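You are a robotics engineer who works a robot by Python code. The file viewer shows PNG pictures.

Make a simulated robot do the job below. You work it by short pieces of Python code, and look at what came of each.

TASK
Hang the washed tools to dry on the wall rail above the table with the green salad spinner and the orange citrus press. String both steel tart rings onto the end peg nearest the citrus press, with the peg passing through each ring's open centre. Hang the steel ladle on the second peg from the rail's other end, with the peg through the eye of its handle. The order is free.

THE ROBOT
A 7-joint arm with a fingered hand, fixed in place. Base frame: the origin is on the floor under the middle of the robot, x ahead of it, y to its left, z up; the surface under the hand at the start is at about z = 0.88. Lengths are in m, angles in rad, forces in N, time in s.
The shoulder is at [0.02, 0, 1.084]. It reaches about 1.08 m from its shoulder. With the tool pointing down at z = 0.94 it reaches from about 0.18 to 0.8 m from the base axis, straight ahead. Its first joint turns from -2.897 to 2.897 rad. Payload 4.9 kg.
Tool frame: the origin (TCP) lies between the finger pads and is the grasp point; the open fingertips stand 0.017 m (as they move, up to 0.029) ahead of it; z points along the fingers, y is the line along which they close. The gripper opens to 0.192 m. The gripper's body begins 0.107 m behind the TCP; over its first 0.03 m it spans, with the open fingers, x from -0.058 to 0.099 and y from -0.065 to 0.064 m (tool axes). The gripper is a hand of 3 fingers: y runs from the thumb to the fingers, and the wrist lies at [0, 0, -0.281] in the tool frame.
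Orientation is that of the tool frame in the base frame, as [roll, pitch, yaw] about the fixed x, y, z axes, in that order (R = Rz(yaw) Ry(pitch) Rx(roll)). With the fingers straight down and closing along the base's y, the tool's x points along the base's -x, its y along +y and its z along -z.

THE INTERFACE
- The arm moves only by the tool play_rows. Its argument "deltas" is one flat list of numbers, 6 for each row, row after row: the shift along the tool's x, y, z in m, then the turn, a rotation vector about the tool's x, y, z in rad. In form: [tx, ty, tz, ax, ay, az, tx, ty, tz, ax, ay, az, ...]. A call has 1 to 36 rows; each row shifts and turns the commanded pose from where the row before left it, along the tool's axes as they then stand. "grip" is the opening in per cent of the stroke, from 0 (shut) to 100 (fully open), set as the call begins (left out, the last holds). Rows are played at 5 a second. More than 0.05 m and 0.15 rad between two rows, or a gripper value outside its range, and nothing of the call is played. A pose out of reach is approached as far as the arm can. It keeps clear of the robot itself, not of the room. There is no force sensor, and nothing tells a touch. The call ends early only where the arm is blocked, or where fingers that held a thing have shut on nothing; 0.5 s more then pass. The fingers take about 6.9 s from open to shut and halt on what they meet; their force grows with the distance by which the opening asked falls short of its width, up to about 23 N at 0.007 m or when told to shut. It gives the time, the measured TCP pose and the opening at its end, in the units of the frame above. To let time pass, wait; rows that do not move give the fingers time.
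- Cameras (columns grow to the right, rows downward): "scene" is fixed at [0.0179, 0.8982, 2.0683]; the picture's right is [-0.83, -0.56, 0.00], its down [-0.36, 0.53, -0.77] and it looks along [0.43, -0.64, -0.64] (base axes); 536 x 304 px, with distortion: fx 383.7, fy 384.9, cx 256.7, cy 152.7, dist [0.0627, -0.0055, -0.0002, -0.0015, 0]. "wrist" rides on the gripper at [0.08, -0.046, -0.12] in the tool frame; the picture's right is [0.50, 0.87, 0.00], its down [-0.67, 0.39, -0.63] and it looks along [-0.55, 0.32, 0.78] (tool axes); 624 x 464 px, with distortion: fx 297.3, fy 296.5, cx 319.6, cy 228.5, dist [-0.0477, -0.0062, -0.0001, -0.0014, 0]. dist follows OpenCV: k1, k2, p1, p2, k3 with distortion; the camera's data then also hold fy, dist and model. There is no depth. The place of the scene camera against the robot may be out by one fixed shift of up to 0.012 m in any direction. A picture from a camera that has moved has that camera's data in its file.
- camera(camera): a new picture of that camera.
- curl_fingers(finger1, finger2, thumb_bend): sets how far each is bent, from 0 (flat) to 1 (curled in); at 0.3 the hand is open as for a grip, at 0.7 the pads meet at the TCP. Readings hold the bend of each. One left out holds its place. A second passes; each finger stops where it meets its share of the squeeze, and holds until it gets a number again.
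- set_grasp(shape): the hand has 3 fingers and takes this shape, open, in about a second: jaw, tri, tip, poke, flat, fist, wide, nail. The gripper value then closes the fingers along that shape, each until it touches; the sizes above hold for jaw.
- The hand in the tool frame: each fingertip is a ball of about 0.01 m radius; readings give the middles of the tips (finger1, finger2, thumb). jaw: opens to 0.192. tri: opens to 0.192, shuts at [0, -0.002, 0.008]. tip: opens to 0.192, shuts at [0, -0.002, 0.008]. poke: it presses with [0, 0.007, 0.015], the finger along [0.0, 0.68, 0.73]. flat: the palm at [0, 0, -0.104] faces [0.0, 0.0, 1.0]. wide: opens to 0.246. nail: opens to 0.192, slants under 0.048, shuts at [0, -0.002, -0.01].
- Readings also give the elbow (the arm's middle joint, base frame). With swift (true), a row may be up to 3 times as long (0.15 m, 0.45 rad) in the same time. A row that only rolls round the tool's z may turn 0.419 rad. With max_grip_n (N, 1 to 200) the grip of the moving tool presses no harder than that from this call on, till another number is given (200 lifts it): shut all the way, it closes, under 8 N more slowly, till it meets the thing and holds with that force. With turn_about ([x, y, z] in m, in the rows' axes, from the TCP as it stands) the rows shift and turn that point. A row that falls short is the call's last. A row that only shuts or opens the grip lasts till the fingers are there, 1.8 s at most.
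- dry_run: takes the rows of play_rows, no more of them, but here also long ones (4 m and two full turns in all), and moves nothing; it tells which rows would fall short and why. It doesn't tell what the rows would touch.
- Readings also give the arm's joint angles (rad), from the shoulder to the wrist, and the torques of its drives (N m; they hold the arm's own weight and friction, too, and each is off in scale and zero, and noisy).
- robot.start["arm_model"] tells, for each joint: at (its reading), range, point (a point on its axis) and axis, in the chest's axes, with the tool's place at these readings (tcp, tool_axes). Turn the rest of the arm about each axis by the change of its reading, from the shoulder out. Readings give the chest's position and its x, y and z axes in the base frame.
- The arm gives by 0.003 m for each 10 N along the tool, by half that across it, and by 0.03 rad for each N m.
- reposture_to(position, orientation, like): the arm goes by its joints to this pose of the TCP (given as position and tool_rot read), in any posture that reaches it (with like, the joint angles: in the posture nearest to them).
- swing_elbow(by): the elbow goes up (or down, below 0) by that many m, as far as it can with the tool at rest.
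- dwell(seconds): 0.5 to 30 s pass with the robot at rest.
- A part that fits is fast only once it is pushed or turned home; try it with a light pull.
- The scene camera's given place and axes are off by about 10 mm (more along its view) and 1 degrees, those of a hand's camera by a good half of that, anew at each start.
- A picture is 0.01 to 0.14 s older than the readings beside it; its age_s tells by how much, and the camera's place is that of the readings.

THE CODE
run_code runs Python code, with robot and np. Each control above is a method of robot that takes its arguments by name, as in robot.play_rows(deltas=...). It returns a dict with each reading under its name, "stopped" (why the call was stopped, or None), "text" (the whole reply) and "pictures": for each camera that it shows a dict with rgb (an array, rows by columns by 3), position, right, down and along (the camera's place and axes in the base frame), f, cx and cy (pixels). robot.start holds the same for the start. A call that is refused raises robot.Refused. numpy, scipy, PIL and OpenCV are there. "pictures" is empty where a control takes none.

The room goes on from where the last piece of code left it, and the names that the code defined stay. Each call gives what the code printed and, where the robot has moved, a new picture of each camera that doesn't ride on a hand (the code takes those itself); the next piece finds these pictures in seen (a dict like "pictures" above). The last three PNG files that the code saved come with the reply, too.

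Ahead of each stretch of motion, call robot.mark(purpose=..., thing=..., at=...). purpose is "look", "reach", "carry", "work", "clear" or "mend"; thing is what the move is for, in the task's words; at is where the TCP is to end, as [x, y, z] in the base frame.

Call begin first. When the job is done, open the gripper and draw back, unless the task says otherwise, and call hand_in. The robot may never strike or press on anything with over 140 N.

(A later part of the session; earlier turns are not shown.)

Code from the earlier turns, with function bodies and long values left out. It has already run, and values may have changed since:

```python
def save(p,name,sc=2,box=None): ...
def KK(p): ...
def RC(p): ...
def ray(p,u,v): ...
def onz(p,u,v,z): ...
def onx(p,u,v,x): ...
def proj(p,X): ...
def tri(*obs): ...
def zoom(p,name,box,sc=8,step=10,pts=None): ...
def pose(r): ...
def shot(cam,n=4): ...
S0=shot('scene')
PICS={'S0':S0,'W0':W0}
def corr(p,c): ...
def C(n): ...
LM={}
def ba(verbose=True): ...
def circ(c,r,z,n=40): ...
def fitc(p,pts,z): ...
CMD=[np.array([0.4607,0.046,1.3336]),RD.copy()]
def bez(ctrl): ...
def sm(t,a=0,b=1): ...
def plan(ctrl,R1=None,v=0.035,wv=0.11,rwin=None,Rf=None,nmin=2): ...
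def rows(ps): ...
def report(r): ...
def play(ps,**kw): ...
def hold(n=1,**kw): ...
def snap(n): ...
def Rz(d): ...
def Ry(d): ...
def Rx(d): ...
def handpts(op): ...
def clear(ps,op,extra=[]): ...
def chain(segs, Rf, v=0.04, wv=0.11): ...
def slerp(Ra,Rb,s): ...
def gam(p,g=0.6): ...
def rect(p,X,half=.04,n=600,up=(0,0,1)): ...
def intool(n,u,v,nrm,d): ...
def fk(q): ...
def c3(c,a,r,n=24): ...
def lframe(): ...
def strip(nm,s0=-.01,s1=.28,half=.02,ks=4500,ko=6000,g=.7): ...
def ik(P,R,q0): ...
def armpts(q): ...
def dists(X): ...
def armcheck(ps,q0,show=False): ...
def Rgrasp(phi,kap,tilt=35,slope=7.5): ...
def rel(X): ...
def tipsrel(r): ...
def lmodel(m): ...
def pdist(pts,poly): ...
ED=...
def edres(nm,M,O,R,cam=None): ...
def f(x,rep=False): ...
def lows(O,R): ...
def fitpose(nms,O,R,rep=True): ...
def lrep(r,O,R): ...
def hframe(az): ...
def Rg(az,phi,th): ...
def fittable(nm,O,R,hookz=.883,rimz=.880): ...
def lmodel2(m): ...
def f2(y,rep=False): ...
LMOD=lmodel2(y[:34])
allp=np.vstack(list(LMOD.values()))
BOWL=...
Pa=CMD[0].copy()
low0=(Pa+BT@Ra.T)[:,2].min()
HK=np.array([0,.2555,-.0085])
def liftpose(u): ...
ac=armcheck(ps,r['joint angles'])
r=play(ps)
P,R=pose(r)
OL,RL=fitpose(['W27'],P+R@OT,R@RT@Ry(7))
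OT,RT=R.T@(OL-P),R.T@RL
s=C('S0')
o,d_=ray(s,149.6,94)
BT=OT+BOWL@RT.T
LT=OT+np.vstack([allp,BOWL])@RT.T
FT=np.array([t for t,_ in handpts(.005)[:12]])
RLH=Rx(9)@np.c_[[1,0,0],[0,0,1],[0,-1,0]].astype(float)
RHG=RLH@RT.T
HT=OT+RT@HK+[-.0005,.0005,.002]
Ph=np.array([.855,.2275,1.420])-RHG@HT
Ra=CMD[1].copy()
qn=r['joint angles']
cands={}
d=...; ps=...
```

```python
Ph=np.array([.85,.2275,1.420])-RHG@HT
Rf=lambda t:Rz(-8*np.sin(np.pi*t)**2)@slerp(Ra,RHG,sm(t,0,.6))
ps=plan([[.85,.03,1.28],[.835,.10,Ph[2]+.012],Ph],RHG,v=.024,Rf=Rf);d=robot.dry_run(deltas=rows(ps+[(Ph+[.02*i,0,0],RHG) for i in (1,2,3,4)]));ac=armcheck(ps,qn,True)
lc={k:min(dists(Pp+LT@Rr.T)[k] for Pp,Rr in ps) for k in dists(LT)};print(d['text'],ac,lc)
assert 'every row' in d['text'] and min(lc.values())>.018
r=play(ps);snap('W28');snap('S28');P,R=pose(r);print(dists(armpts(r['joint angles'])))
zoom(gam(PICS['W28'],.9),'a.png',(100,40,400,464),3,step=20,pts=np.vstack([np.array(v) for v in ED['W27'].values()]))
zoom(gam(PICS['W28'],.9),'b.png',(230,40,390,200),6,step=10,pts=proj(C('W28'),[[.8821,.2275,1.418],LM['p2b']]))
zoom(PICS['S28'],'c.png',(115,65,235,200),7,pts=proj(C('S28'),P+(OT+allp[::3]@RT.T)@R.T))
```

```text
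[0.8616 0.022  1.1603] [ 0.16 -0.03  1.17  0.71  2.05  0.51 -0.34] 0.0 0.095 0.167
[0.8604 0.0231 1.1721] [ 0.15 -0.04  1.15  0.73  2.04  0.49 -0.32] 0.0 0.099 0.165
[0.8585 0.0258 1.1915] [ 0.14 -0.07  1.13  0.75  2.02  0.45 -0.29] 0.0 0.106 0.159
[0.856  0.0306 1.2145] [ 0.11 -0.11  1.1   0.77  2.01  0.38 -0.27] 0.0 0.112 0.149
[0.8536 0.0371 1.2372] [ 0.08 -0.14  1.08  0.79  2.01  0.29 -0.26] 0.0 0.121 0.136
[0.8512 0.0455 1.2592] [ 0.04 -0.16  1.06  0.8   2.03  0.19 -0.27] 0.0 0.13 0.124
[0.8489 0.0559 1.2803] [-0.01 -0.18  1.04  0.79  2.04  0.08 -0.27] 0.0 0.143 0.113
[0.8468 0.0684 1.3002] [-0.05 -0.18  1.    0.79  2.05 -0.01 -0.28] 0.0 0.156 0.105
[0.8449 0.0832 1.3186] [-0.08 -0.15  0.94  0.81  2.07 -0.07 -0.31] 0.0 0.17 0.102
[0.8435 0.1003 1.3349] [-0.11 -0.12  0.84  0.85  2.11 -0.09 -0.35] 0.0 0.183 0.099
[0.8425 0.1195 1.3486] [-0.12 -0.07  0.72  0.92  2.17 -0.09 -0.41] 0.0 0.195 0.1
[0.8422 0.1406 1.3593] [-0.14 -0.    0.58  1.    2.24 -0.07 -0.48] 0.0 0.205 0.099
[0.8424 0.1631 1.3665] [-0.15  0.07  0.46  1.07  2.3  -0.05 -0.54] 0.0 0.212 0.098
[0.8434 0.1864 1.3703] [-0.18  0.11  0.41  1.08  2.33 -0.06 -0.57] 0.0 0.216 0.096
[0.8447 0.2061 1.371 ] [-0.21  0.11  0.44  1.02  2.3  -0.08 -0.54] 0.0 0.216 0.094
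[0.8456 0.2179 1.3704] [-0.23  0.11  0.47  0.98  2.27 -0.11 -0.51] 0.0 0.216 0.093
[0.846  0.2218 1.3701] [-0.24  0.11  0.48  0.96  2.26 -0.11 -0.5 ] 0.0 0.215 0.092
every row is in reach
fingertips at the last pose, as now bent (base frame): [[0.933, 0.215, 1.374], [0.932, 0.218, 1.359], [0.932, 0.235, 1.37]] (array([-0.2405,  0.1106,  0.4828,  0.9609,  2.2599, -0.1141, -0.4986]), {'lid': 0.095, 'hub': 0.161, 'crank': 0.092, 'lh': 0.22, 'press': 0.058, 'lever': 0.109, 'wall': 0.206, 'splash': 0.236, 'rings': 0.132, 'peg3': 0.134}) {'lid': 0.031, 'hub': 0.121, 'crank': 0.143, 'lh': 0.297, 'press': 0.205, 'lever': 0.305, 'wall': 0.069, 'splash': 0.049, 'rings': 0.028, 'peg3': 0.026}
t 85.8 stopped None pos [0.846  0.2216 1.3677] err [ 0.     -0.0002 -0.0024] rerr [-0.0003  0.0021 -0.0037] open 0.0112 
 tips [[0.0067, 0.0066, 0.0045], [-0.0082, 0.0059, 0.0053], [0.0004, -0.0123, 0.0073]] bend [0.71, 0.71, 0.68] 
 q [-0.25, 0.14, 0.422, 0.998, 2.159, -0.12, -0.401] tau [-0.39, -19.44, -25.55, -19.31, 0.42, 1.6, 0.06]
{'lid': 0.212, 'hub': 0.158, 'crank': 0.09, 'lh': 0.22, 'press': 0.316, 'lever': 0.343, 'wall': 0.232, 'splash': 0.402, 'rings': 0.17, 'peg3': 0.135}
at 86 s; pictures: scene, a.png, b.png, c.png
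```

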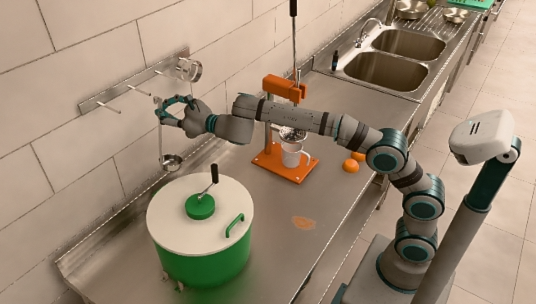

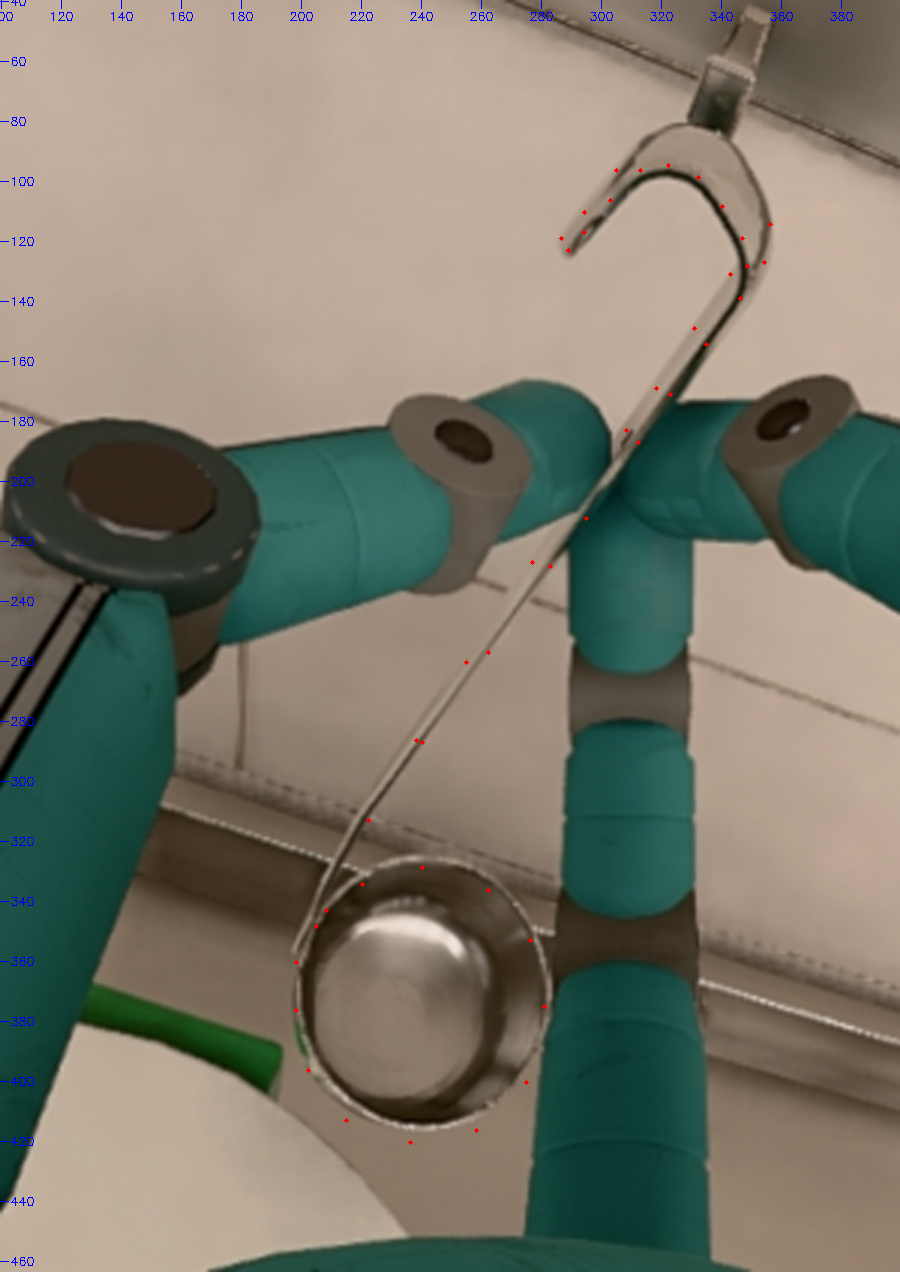

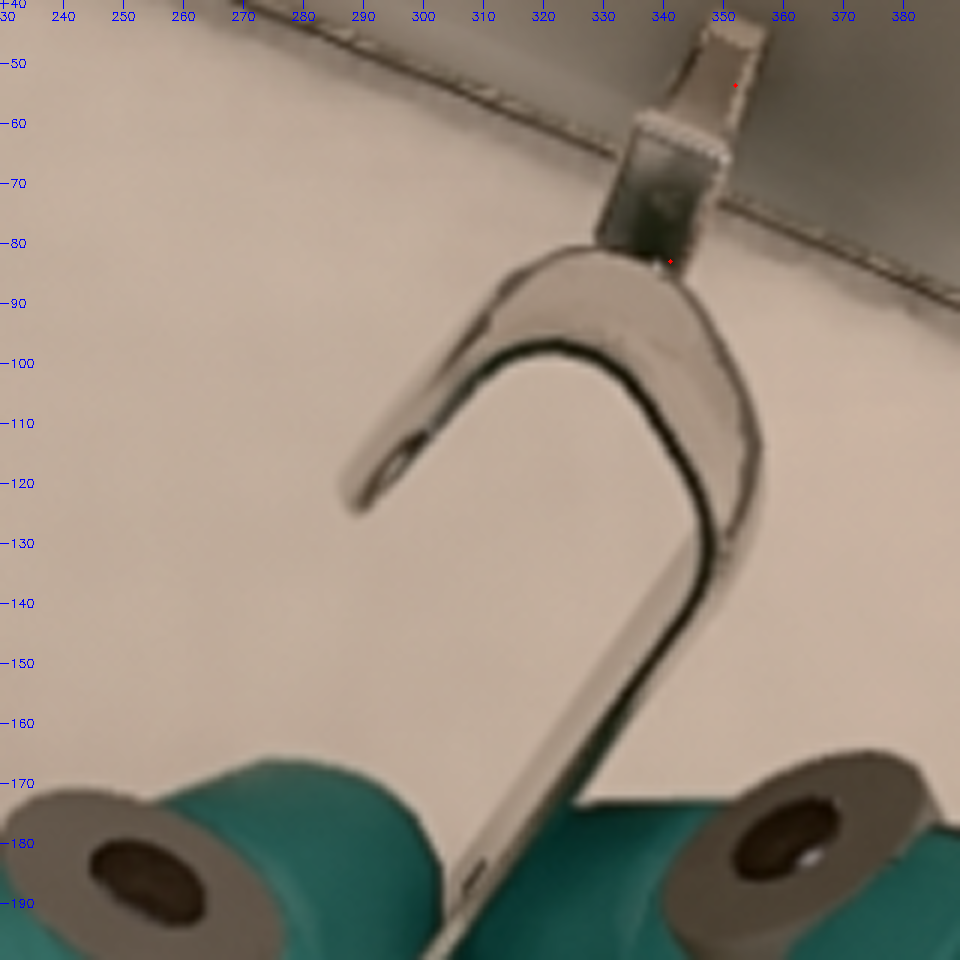

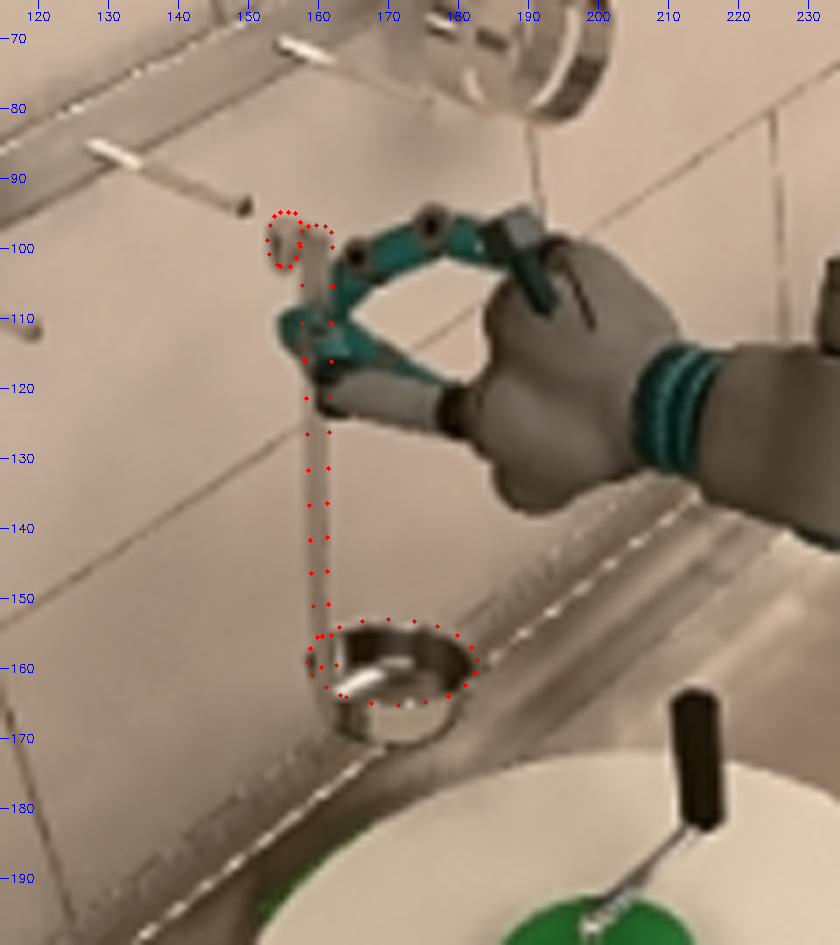

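```python
w=C('W28')
for x_ in (.877,.880,.883): print(x_,onx(w,335.5,60.5,x_),onx(w,349.5,66.5,x_),onx(w,329,79,x_))
print('base',onx(w,347.5,43,.981),onx(w,357,46.5,.981))
ED['W28']=dict(n=[(u+.2,v+1.0) for u,v in ED['W27']['n'][:15]]+[(262,256),(240,285.5),(222,311),(208,339),(198,356)],f=[(u+.2,v+1.0) for u,v in ED['W27']['f'][:9]],r=[(u+.5,v-4.2) for u,v in ED['W27']['r']])
ED['S28']=dict(r=[(158.5,159),(163,155),(171,153.8),(179,155.5),(183,159.5),(179,164),(171,165.3),(163,164)],n=[(161.7,102),(161.7,107),(161.3,130),(161.3,140)],f=[(157.5,107),(158.2,130),(158.7,140)])
OL,RL=fitpose(['W28','S28'],P+R@OT,R@RT);print(RL,(P+np.array(r['fingertips'])@R.T-OL)@RL)
OT,RT=R.T@(OL-P),R.T@RL
Hn=OL+LMOD['n'][36:]@RL.T;Hf=OL+LMOD['f'][36:]@RL.T
print(np.c_[Hn,Hf][::2])
```

```text
0.877 [0.877  0.2332 1.427 ] [0.877  0.2266 1.427 ] [0.877  0.2332 1.4189]
0.88 [0.88   0.2333 1.4264] [0.88   0.2266 1.4264] [0.88   0.2334 1.4181]
0.883 [0.883  0.2335 1.4258] [0.883  0.2266 1.4258] [0.883  0.2335 1.4173]
base [0.981  0.2342 1.4198] [0.981  0.2269 1.4202]
rms 1.21 sd [0.0014 0.0001 0.0006 0.0017 0.0147 0.0057]
[[ 0.9998 -0.0215 -0.0002]
 [-0.0037 -0.1595 -0.9872]
 [ 0.0212  0.987  -0.1596]] [[ 0.0056  0.2119  0.0114]
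 [ 0.0048  0.197   0.0103]
 [ 0.0051  0.2059 -0.0078]]
[[0.8364 0.2228 1.3891 0.8555 0.2227 1.3895]
 [0.8358 0.2202 1.4015 0.8555 0.2202 1.4019]
 [0.8354 0.2181 1.4106 0.8555 0.218  1.411 ]
 [0.8353 0.2179 1.4152 0.8555 0.2179 1.4156]
 [0.8353 0.2195 1.4184 0.8553 0.2194 1.4188]
 [0.8355 0.2221 1.4207 0.855  0.222  1.4211]
 [0.8357 0.2251 1.4225 0.8548 0.2251 1.4229]
 [0.836  0.2281 1.4238 0.8545 0.2281 1.4242]
 [0.8361 0.2308 1.4242 0.8544 0.2307 1.4245]
 [0.8361 0.233  1.4232 0.8544 0.2329 1.4235]
 [0.8362 0.2351 1.4205 0.8545 0.2351 1.4209]
 [0.8363 0.2372 1.4166 0.8545 0.2371 1.417 ]
 [0.8367 0.2389 1.4123 0.8544 0.2389 1.4127]
 [0.8385 0.2402 1.4089 0.8527 0.2402 1.4092]
 [0.8417 0.241  1.4069 0.8496 0.2409 1.407 ]
 [0.8457 0.2412 1.4063 0.8457 0.2412 1.4063]]
at 86 s; pictures: none, as the robot has not moved
```

```python
Pa=CMD[0].copy();P28=P.copy()
r=play(plan([Pa+[.004,.0008,.012],Pa+[.018,.0008,.012]],v=.008));snap('W29');P,R=pose(r);w=C('W29')
PEG=np.array([[x_,y_,z_] for x_,zs in ((.880,(1.4262,1.413)),) for y_ in (.2266,.2334) for z_ in zs])
hx=(P+R@(OT+RT@HK))[0];print(hx)
zoom(gam(PICS['W29'],.9),'b.png',(250,50,390,190),7,step=10,pts=proj(w,np.vstack([PEG,PEG+[hx-.88,0,0]])))
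```

```text
t 87.6 stopped None pos [0.8647 0.2215 1.3798] err [ 0.0007 -0.0011 -0.0023] rerr [-0.0003  0.0021 -0.0037] open 0.0112 
 tips [[0.0067, 0.0066, 0.0045], [-0.0082, 0.0059, 0.0053], [0.0004, -0.0123, 0.0073]] bend [0.71, 0.71, 0.68] 
 q [-0.227, 0.279, 0.227, 1.045, 2.342, -0.106, -0.585] tau [-0.83, -20.94, -24.54, -19.86, 0.59, 1.89, 0.29]
0.8640440682842621
at 88 s; pictures: scene, b.png
```

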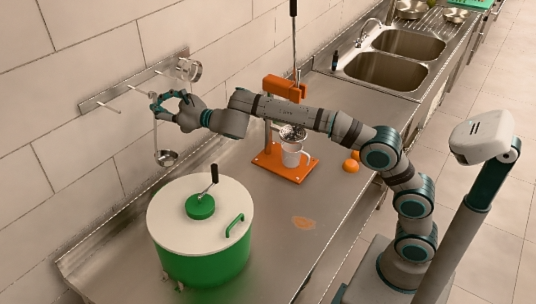

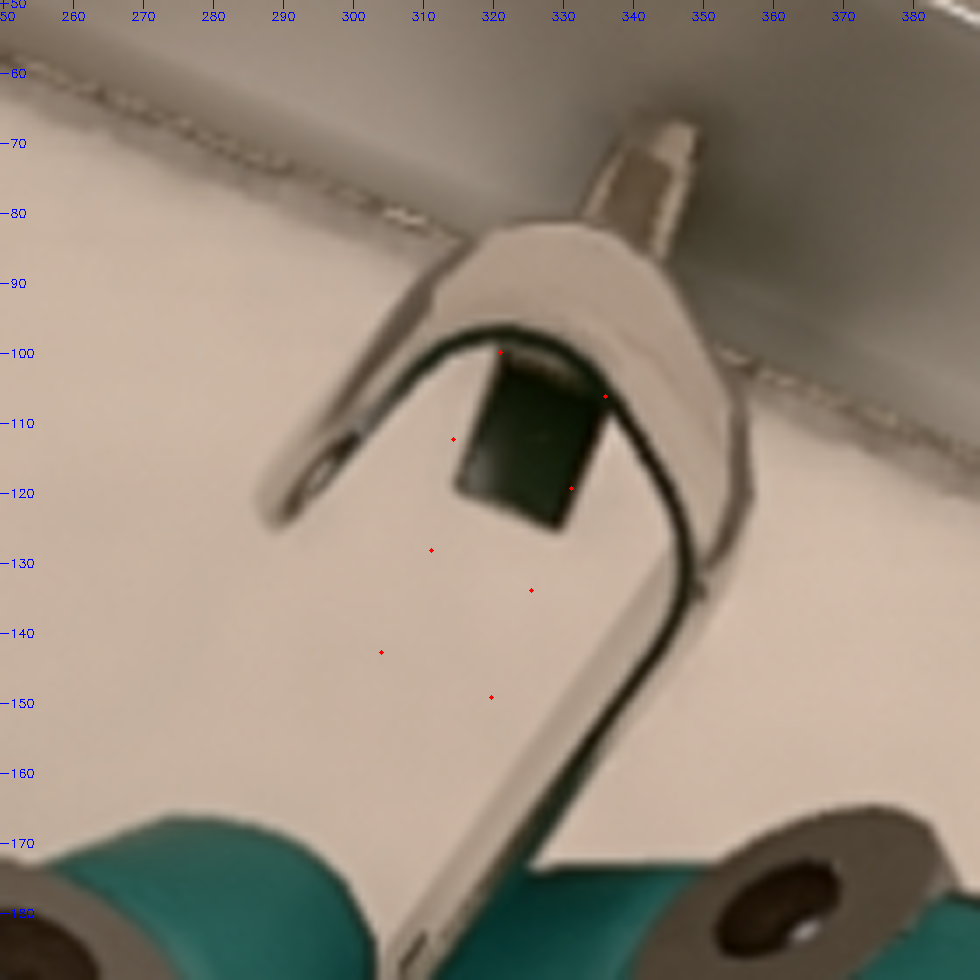

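```python
Pa=CMD[0].copy()
ps=plan([Pa+[.035,.0005,.0005],Pa+[.052,.0005,.002],Pa+[.056,.0005,0],Pa+[.056,.0003,-.0105]],v=.007);d=robot.dry_run(deltas=rows(ps));print(d['text'],np.array([p-Pa for p,_ in ps]))
assert 'every row' in d['text']
r=play(ps);snap('W30');snap('S30');P,R=pose(r);w=C('W30');hx=(P+R@(OT+RT@HK))[0];print(hx,dists(armpts(r['joint angles'])))
zoom(gam(PICS['W30'],.9),'b.png',(230,50,390,230),6,step=10,pts=proj(w,np.vstack([PEG,[[hx-.009,y_,1.42] for y_ in (.2266,.2334)]])))
zoom(PICS['S30'],'c.png',(105,60,215,180),8)
zoom(gam(PICS['W30'],.9),'a.png',(100,40,400,464),2,step=20,pts=np.vstack([np.array(v) for v in ED['W28'].values()]))
```

```text
every row is in reach
fingertips at the last pose, as now bent (base frame): [[0.927, 0.216, 1.375], [0.926, 0.219, 1.361], [0.926, 0.236, 1.372]] [[ 0.0012  0.      0.    ]
 [ 0.0047  0.0001  0.0001]
 [ 0.0105  0.0001  0.0002]
 [ 0.0174  0.0002  0.0003]
 [ 0.0244  0.0003  0.0005]
 [ 0.0314  0.0004  0.0006]
 [ 0.0384  0.0004  0.0006]
 [ 0.0453  0.0005  0.0003]
 [ 0.0521  0.0005 -0.0014]
 [ 0.0555  0.0004 -0.0059]
 [ 0.056   0.0003 -0.0093]
 [ 0.056   0.0003 -0.0105]]
t 90.4 stopped None pos [0.9218 0.2237 1.3695] err [ 0.0018  0.0008 -0.0021] rerr [ 0.0008  0.0021 -0.0016] open 0.0112 
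 tips [[0.0067, 0.0066, 0.0045], [-0.0082, 0.0059, 0.0053], [0.0004, -0.0123, 0.0073]] bend [0.71, 0.71, 0.68] 
 q [-0.19, 0.552, 0.023, 0.977, 2.667, -0.084, -0.911] tau [-0.43, -23.4, -25.0, -19.01, 0.83, 2.26, 0.14]
0.9211457532320556 {'lid': 0.215, 'hub': 0.178, 'crank': 0.101, 'lh': 0.239, 'press': 0.272, 'lever': 0.308, 'wall': 0.157, 'splash': 0.366, 'rings': 0.124, 'peg3': 0.066}
at 90 s; pictures: scene, b.png, c.png, a.png
```

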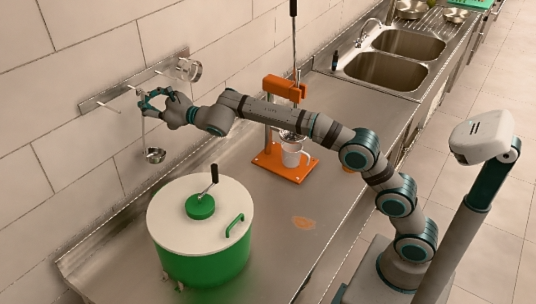

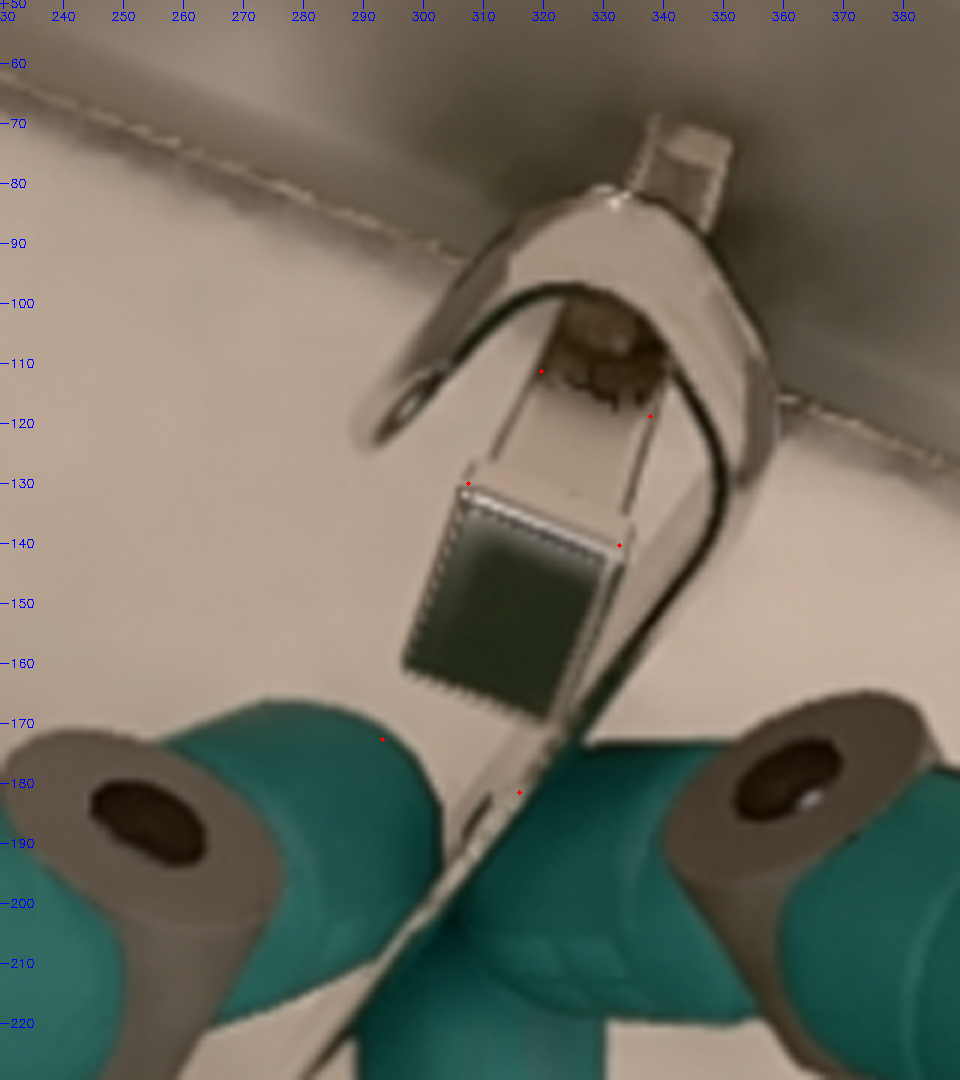

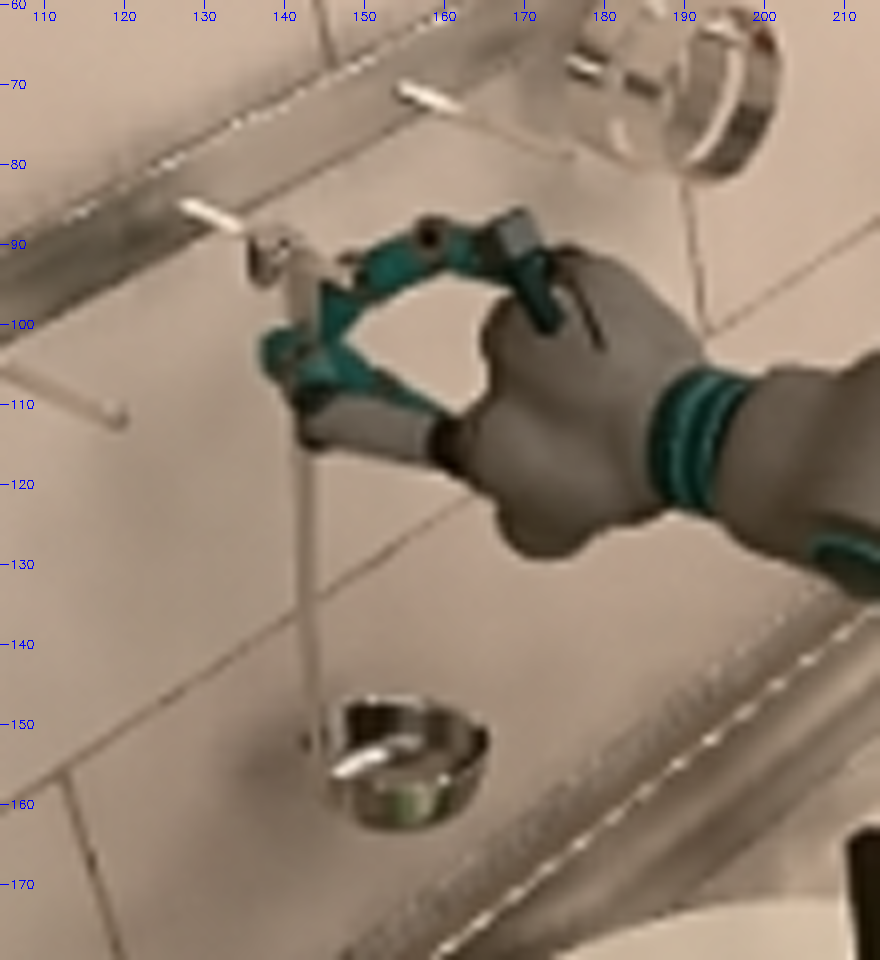

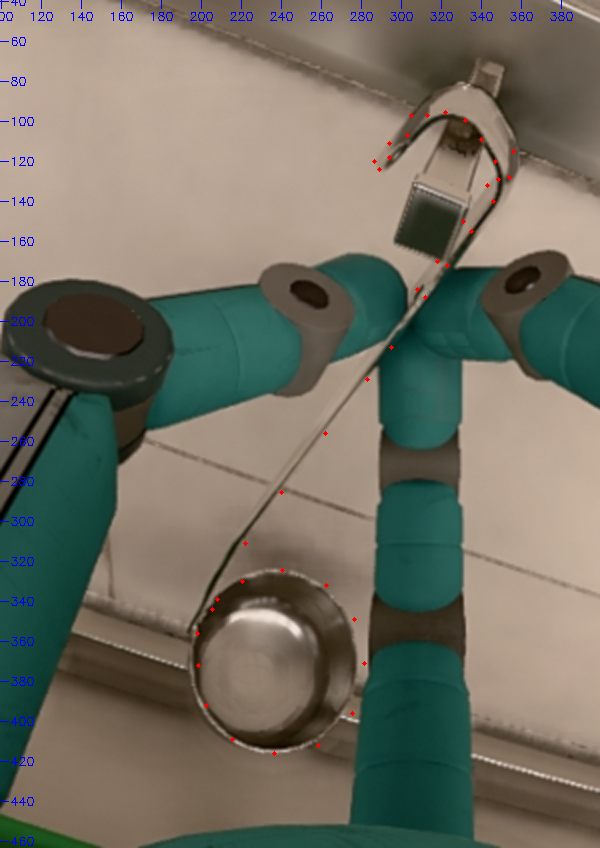

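```python
robot.mark(purpose='clear',thing='steel ladle',at=[0.78,0.20,1.38])
Pa=CMD[0].copy()
r=play([(Pa+[0,-a,-b],CMD[1]) for a,b in ((.0007,.0005),(.0013,.001),(.0015,.001),(.002,.001),(.003,.001),(.004,.001))],grip=24);snap('W31');snap('S31')
zoom(gam(PICS['W31'],.9),'b.png',(230,50,390,230),6,step=10)
zoom(gam(PICS['W31'],.9),'a.png',(100,40,400,464),2,step=20,pts=np.vstack([np.array(v) for v in ED['W28'].values()]))
```

```text
t 92.7 stopped None pos [0.9211 0.2177 1.3689] err [ 0.0011 -0.0012 -0.0017] rerr [-0.0021  0.0034 -0.0033] open 0.047 
 tips [[0.0285, 0.0166, 0.0081], [-0.0279, 0.0157, 0.0082], [0.0001, -0.0325, 0.0066]] bend [0.61, 0.61, 0.6] 
 q [-0.18, 0.545, 0.016, 1.002, 2.697, -0.068, -0.939] tau [-0.48, -21.97, -24.24, -17.87, 0.83, 2.1, 0.19]
at 93 s; pictures: scene, b.png, a.png
```

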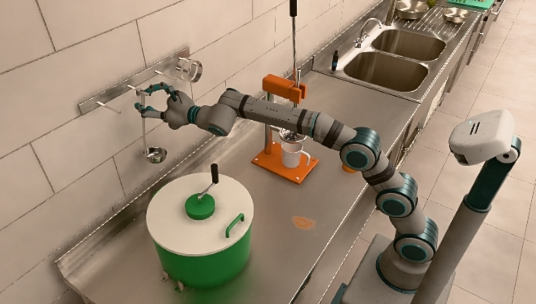

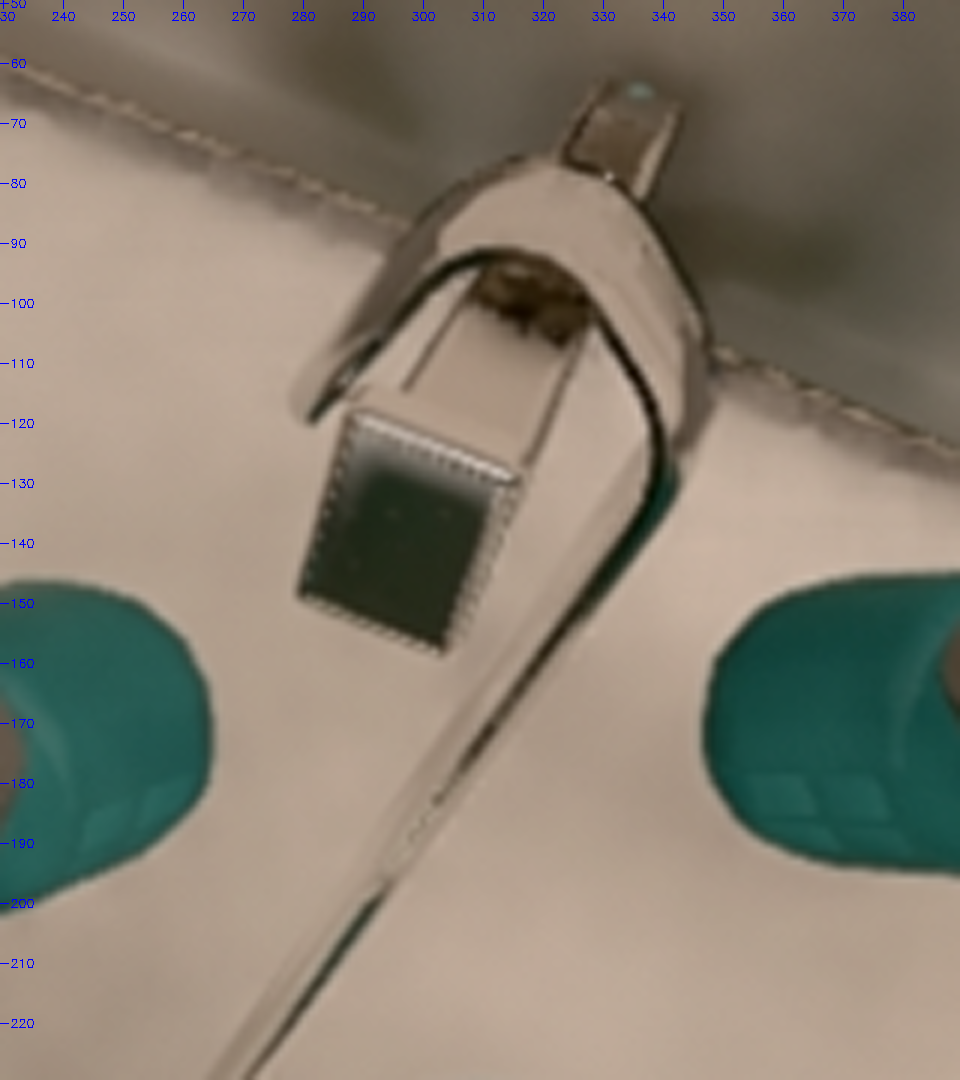

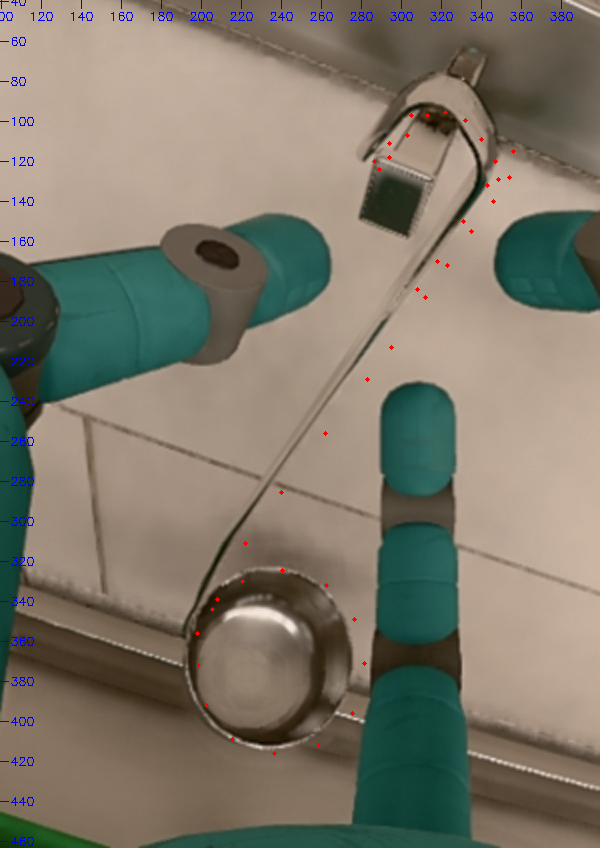

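```python
Pa=CMD[0].copy()
ps=plan([Pa+[-.08,0,0],Pa+[-.16,0,0]],v=.02);d=robot.dry_run(deltas=rows(ps));ac=armcheck(ps,r['joint angles']);print(d['text'],ac,clear(ps,.15))
assert 'every row' in d['text']
robot.mark(purpose='clear',thing='steel ladle',at=[float(v) for v in ps[-1][0]])
r=play(ps,grip=70);snap('W32');snap('S32')
save(PICS['W32'],'a.png',2)
zoom(PICS['S32'],'b.png',(70,35,230,175),7)
A=np.asarray(S0['rgb']).astype(int);B=np.asarray(PICS['S32']['rgb']).astype(int);A1_=np.asarray(PICS['S1']['rgb']).astype(int)
D=np.minimum(np.abs(A-B),np.abs(A1_-B));save(np.vstack([B,np.clip(D*4,0,255)]),'c.png',2)
```

```text
every row is in reach
fingertips at the last pose, as now bent (base frame): [[0.773, 0.199, 1.393], [0.768, 0.209, 1.338], [0.763, 0.252, 1.375]] (array([-0.3036, -0.2625,  0.7476,  1.0679,  2.0257, -0.1682, -0.2632]), {'lid': 0.216, 'hub': 0.156, 'crank': 0.081, 'lh': 0.215, 'press': 0.268, 'lever': 0.301, 'wall': 0.162, 'splash': 0.37, 'rings': 0.121, 'peg3': 0.067}) {'spin': (0.172, 6, 6), 'crank': (0.065, 11, 6), 'press': (0.329, 4, 15), 'lever': (0.357, 0, 15), 'pbase': (0.508, 11, 6), 'wall': (0.027, 0, 0), 'splash': (0.304, 0, 4)}
t 95.5 stopped None pos [0.7613 0.2211 1.3678] err [ 0.0013  0.0022 -0.0028] rerr [-0.0021  0.0037 -0.0032] open 0.1317 
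 tips [[0.0657, 0.038, 0.0076], [-0.066, 0.0391, 0.0082], [-0.0001, -0.0778, 0.0071]] bend [0.42, 0.42, 0.43] 
 q [-0.307, -0.271, 0.778, 1.044, 2.004, -0.171, -0.244] tau [1.17, -13.81, -22.72, -18.69, 0.14, 0.83, 0.25]
at 96 s; pictures: scene, a.png, b.png, c.png
```

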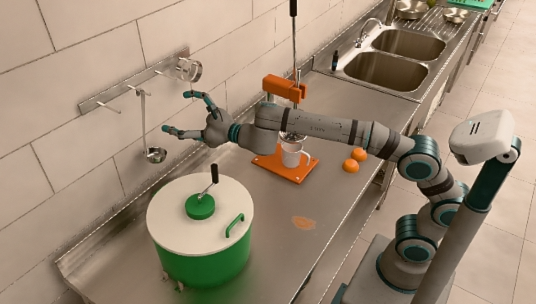

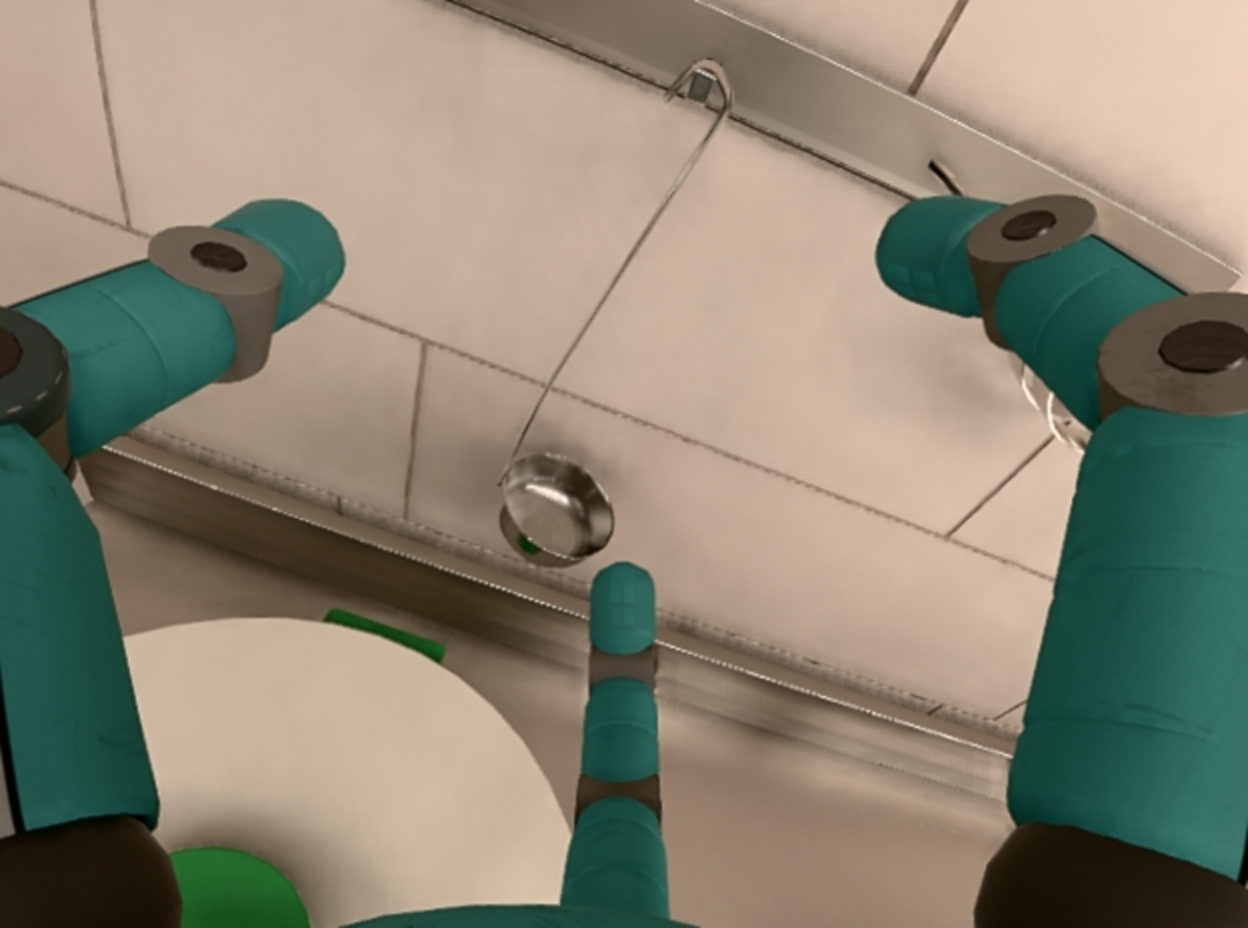

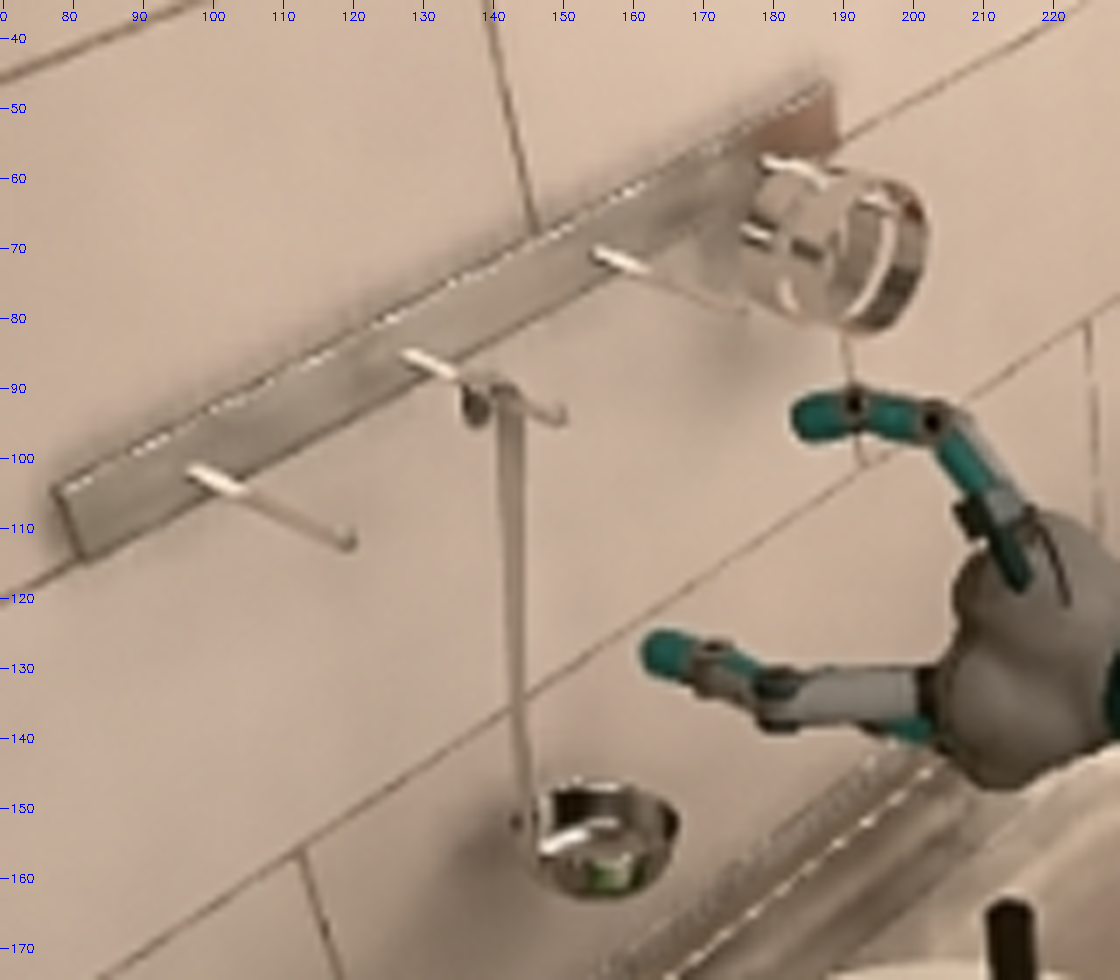

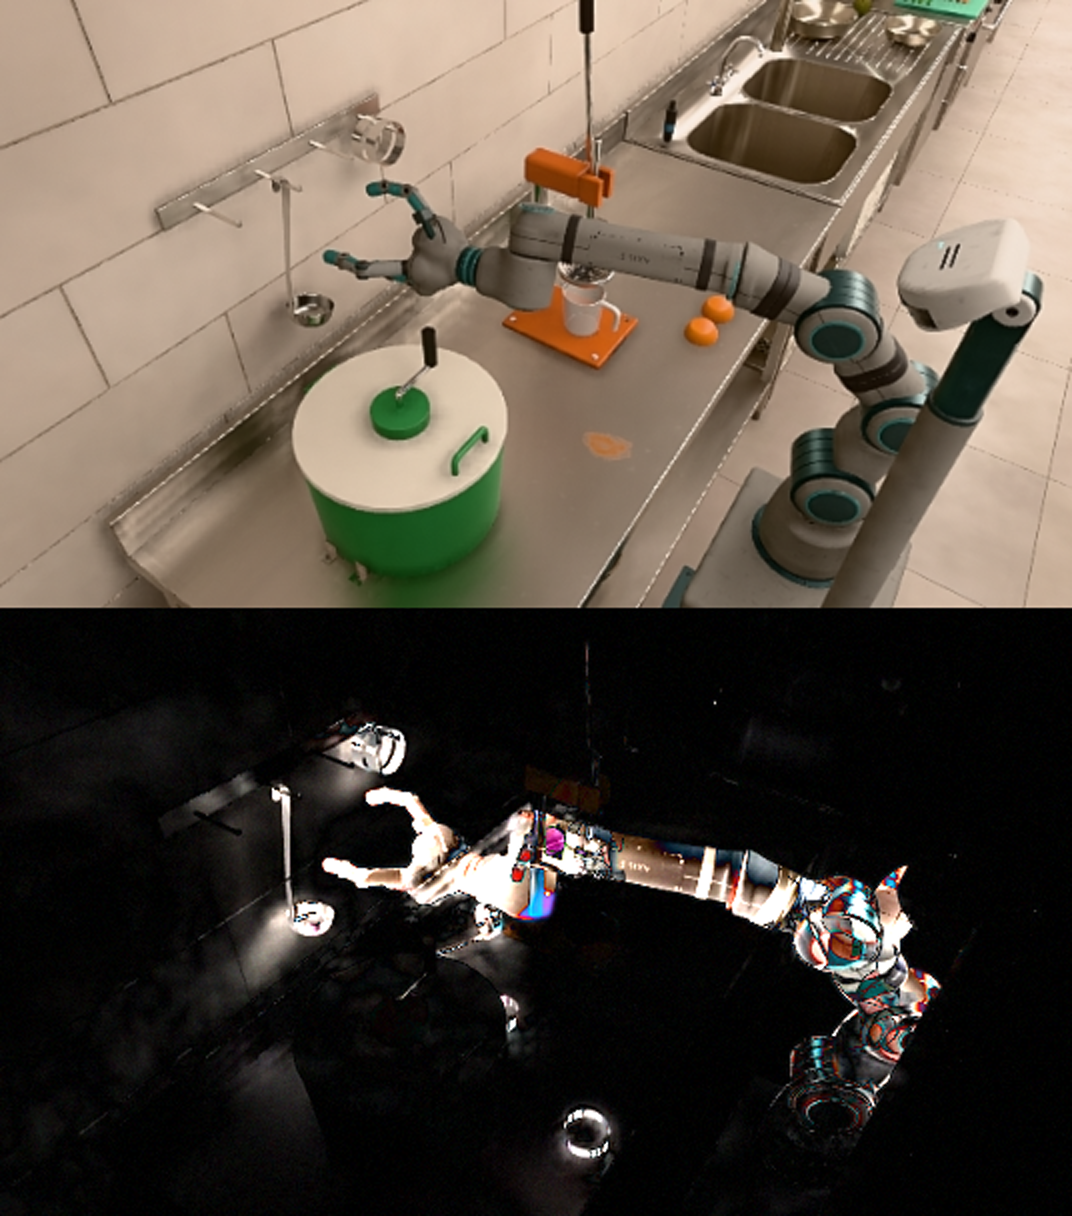

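Request:
hand_in()

```text
Handed in.
```

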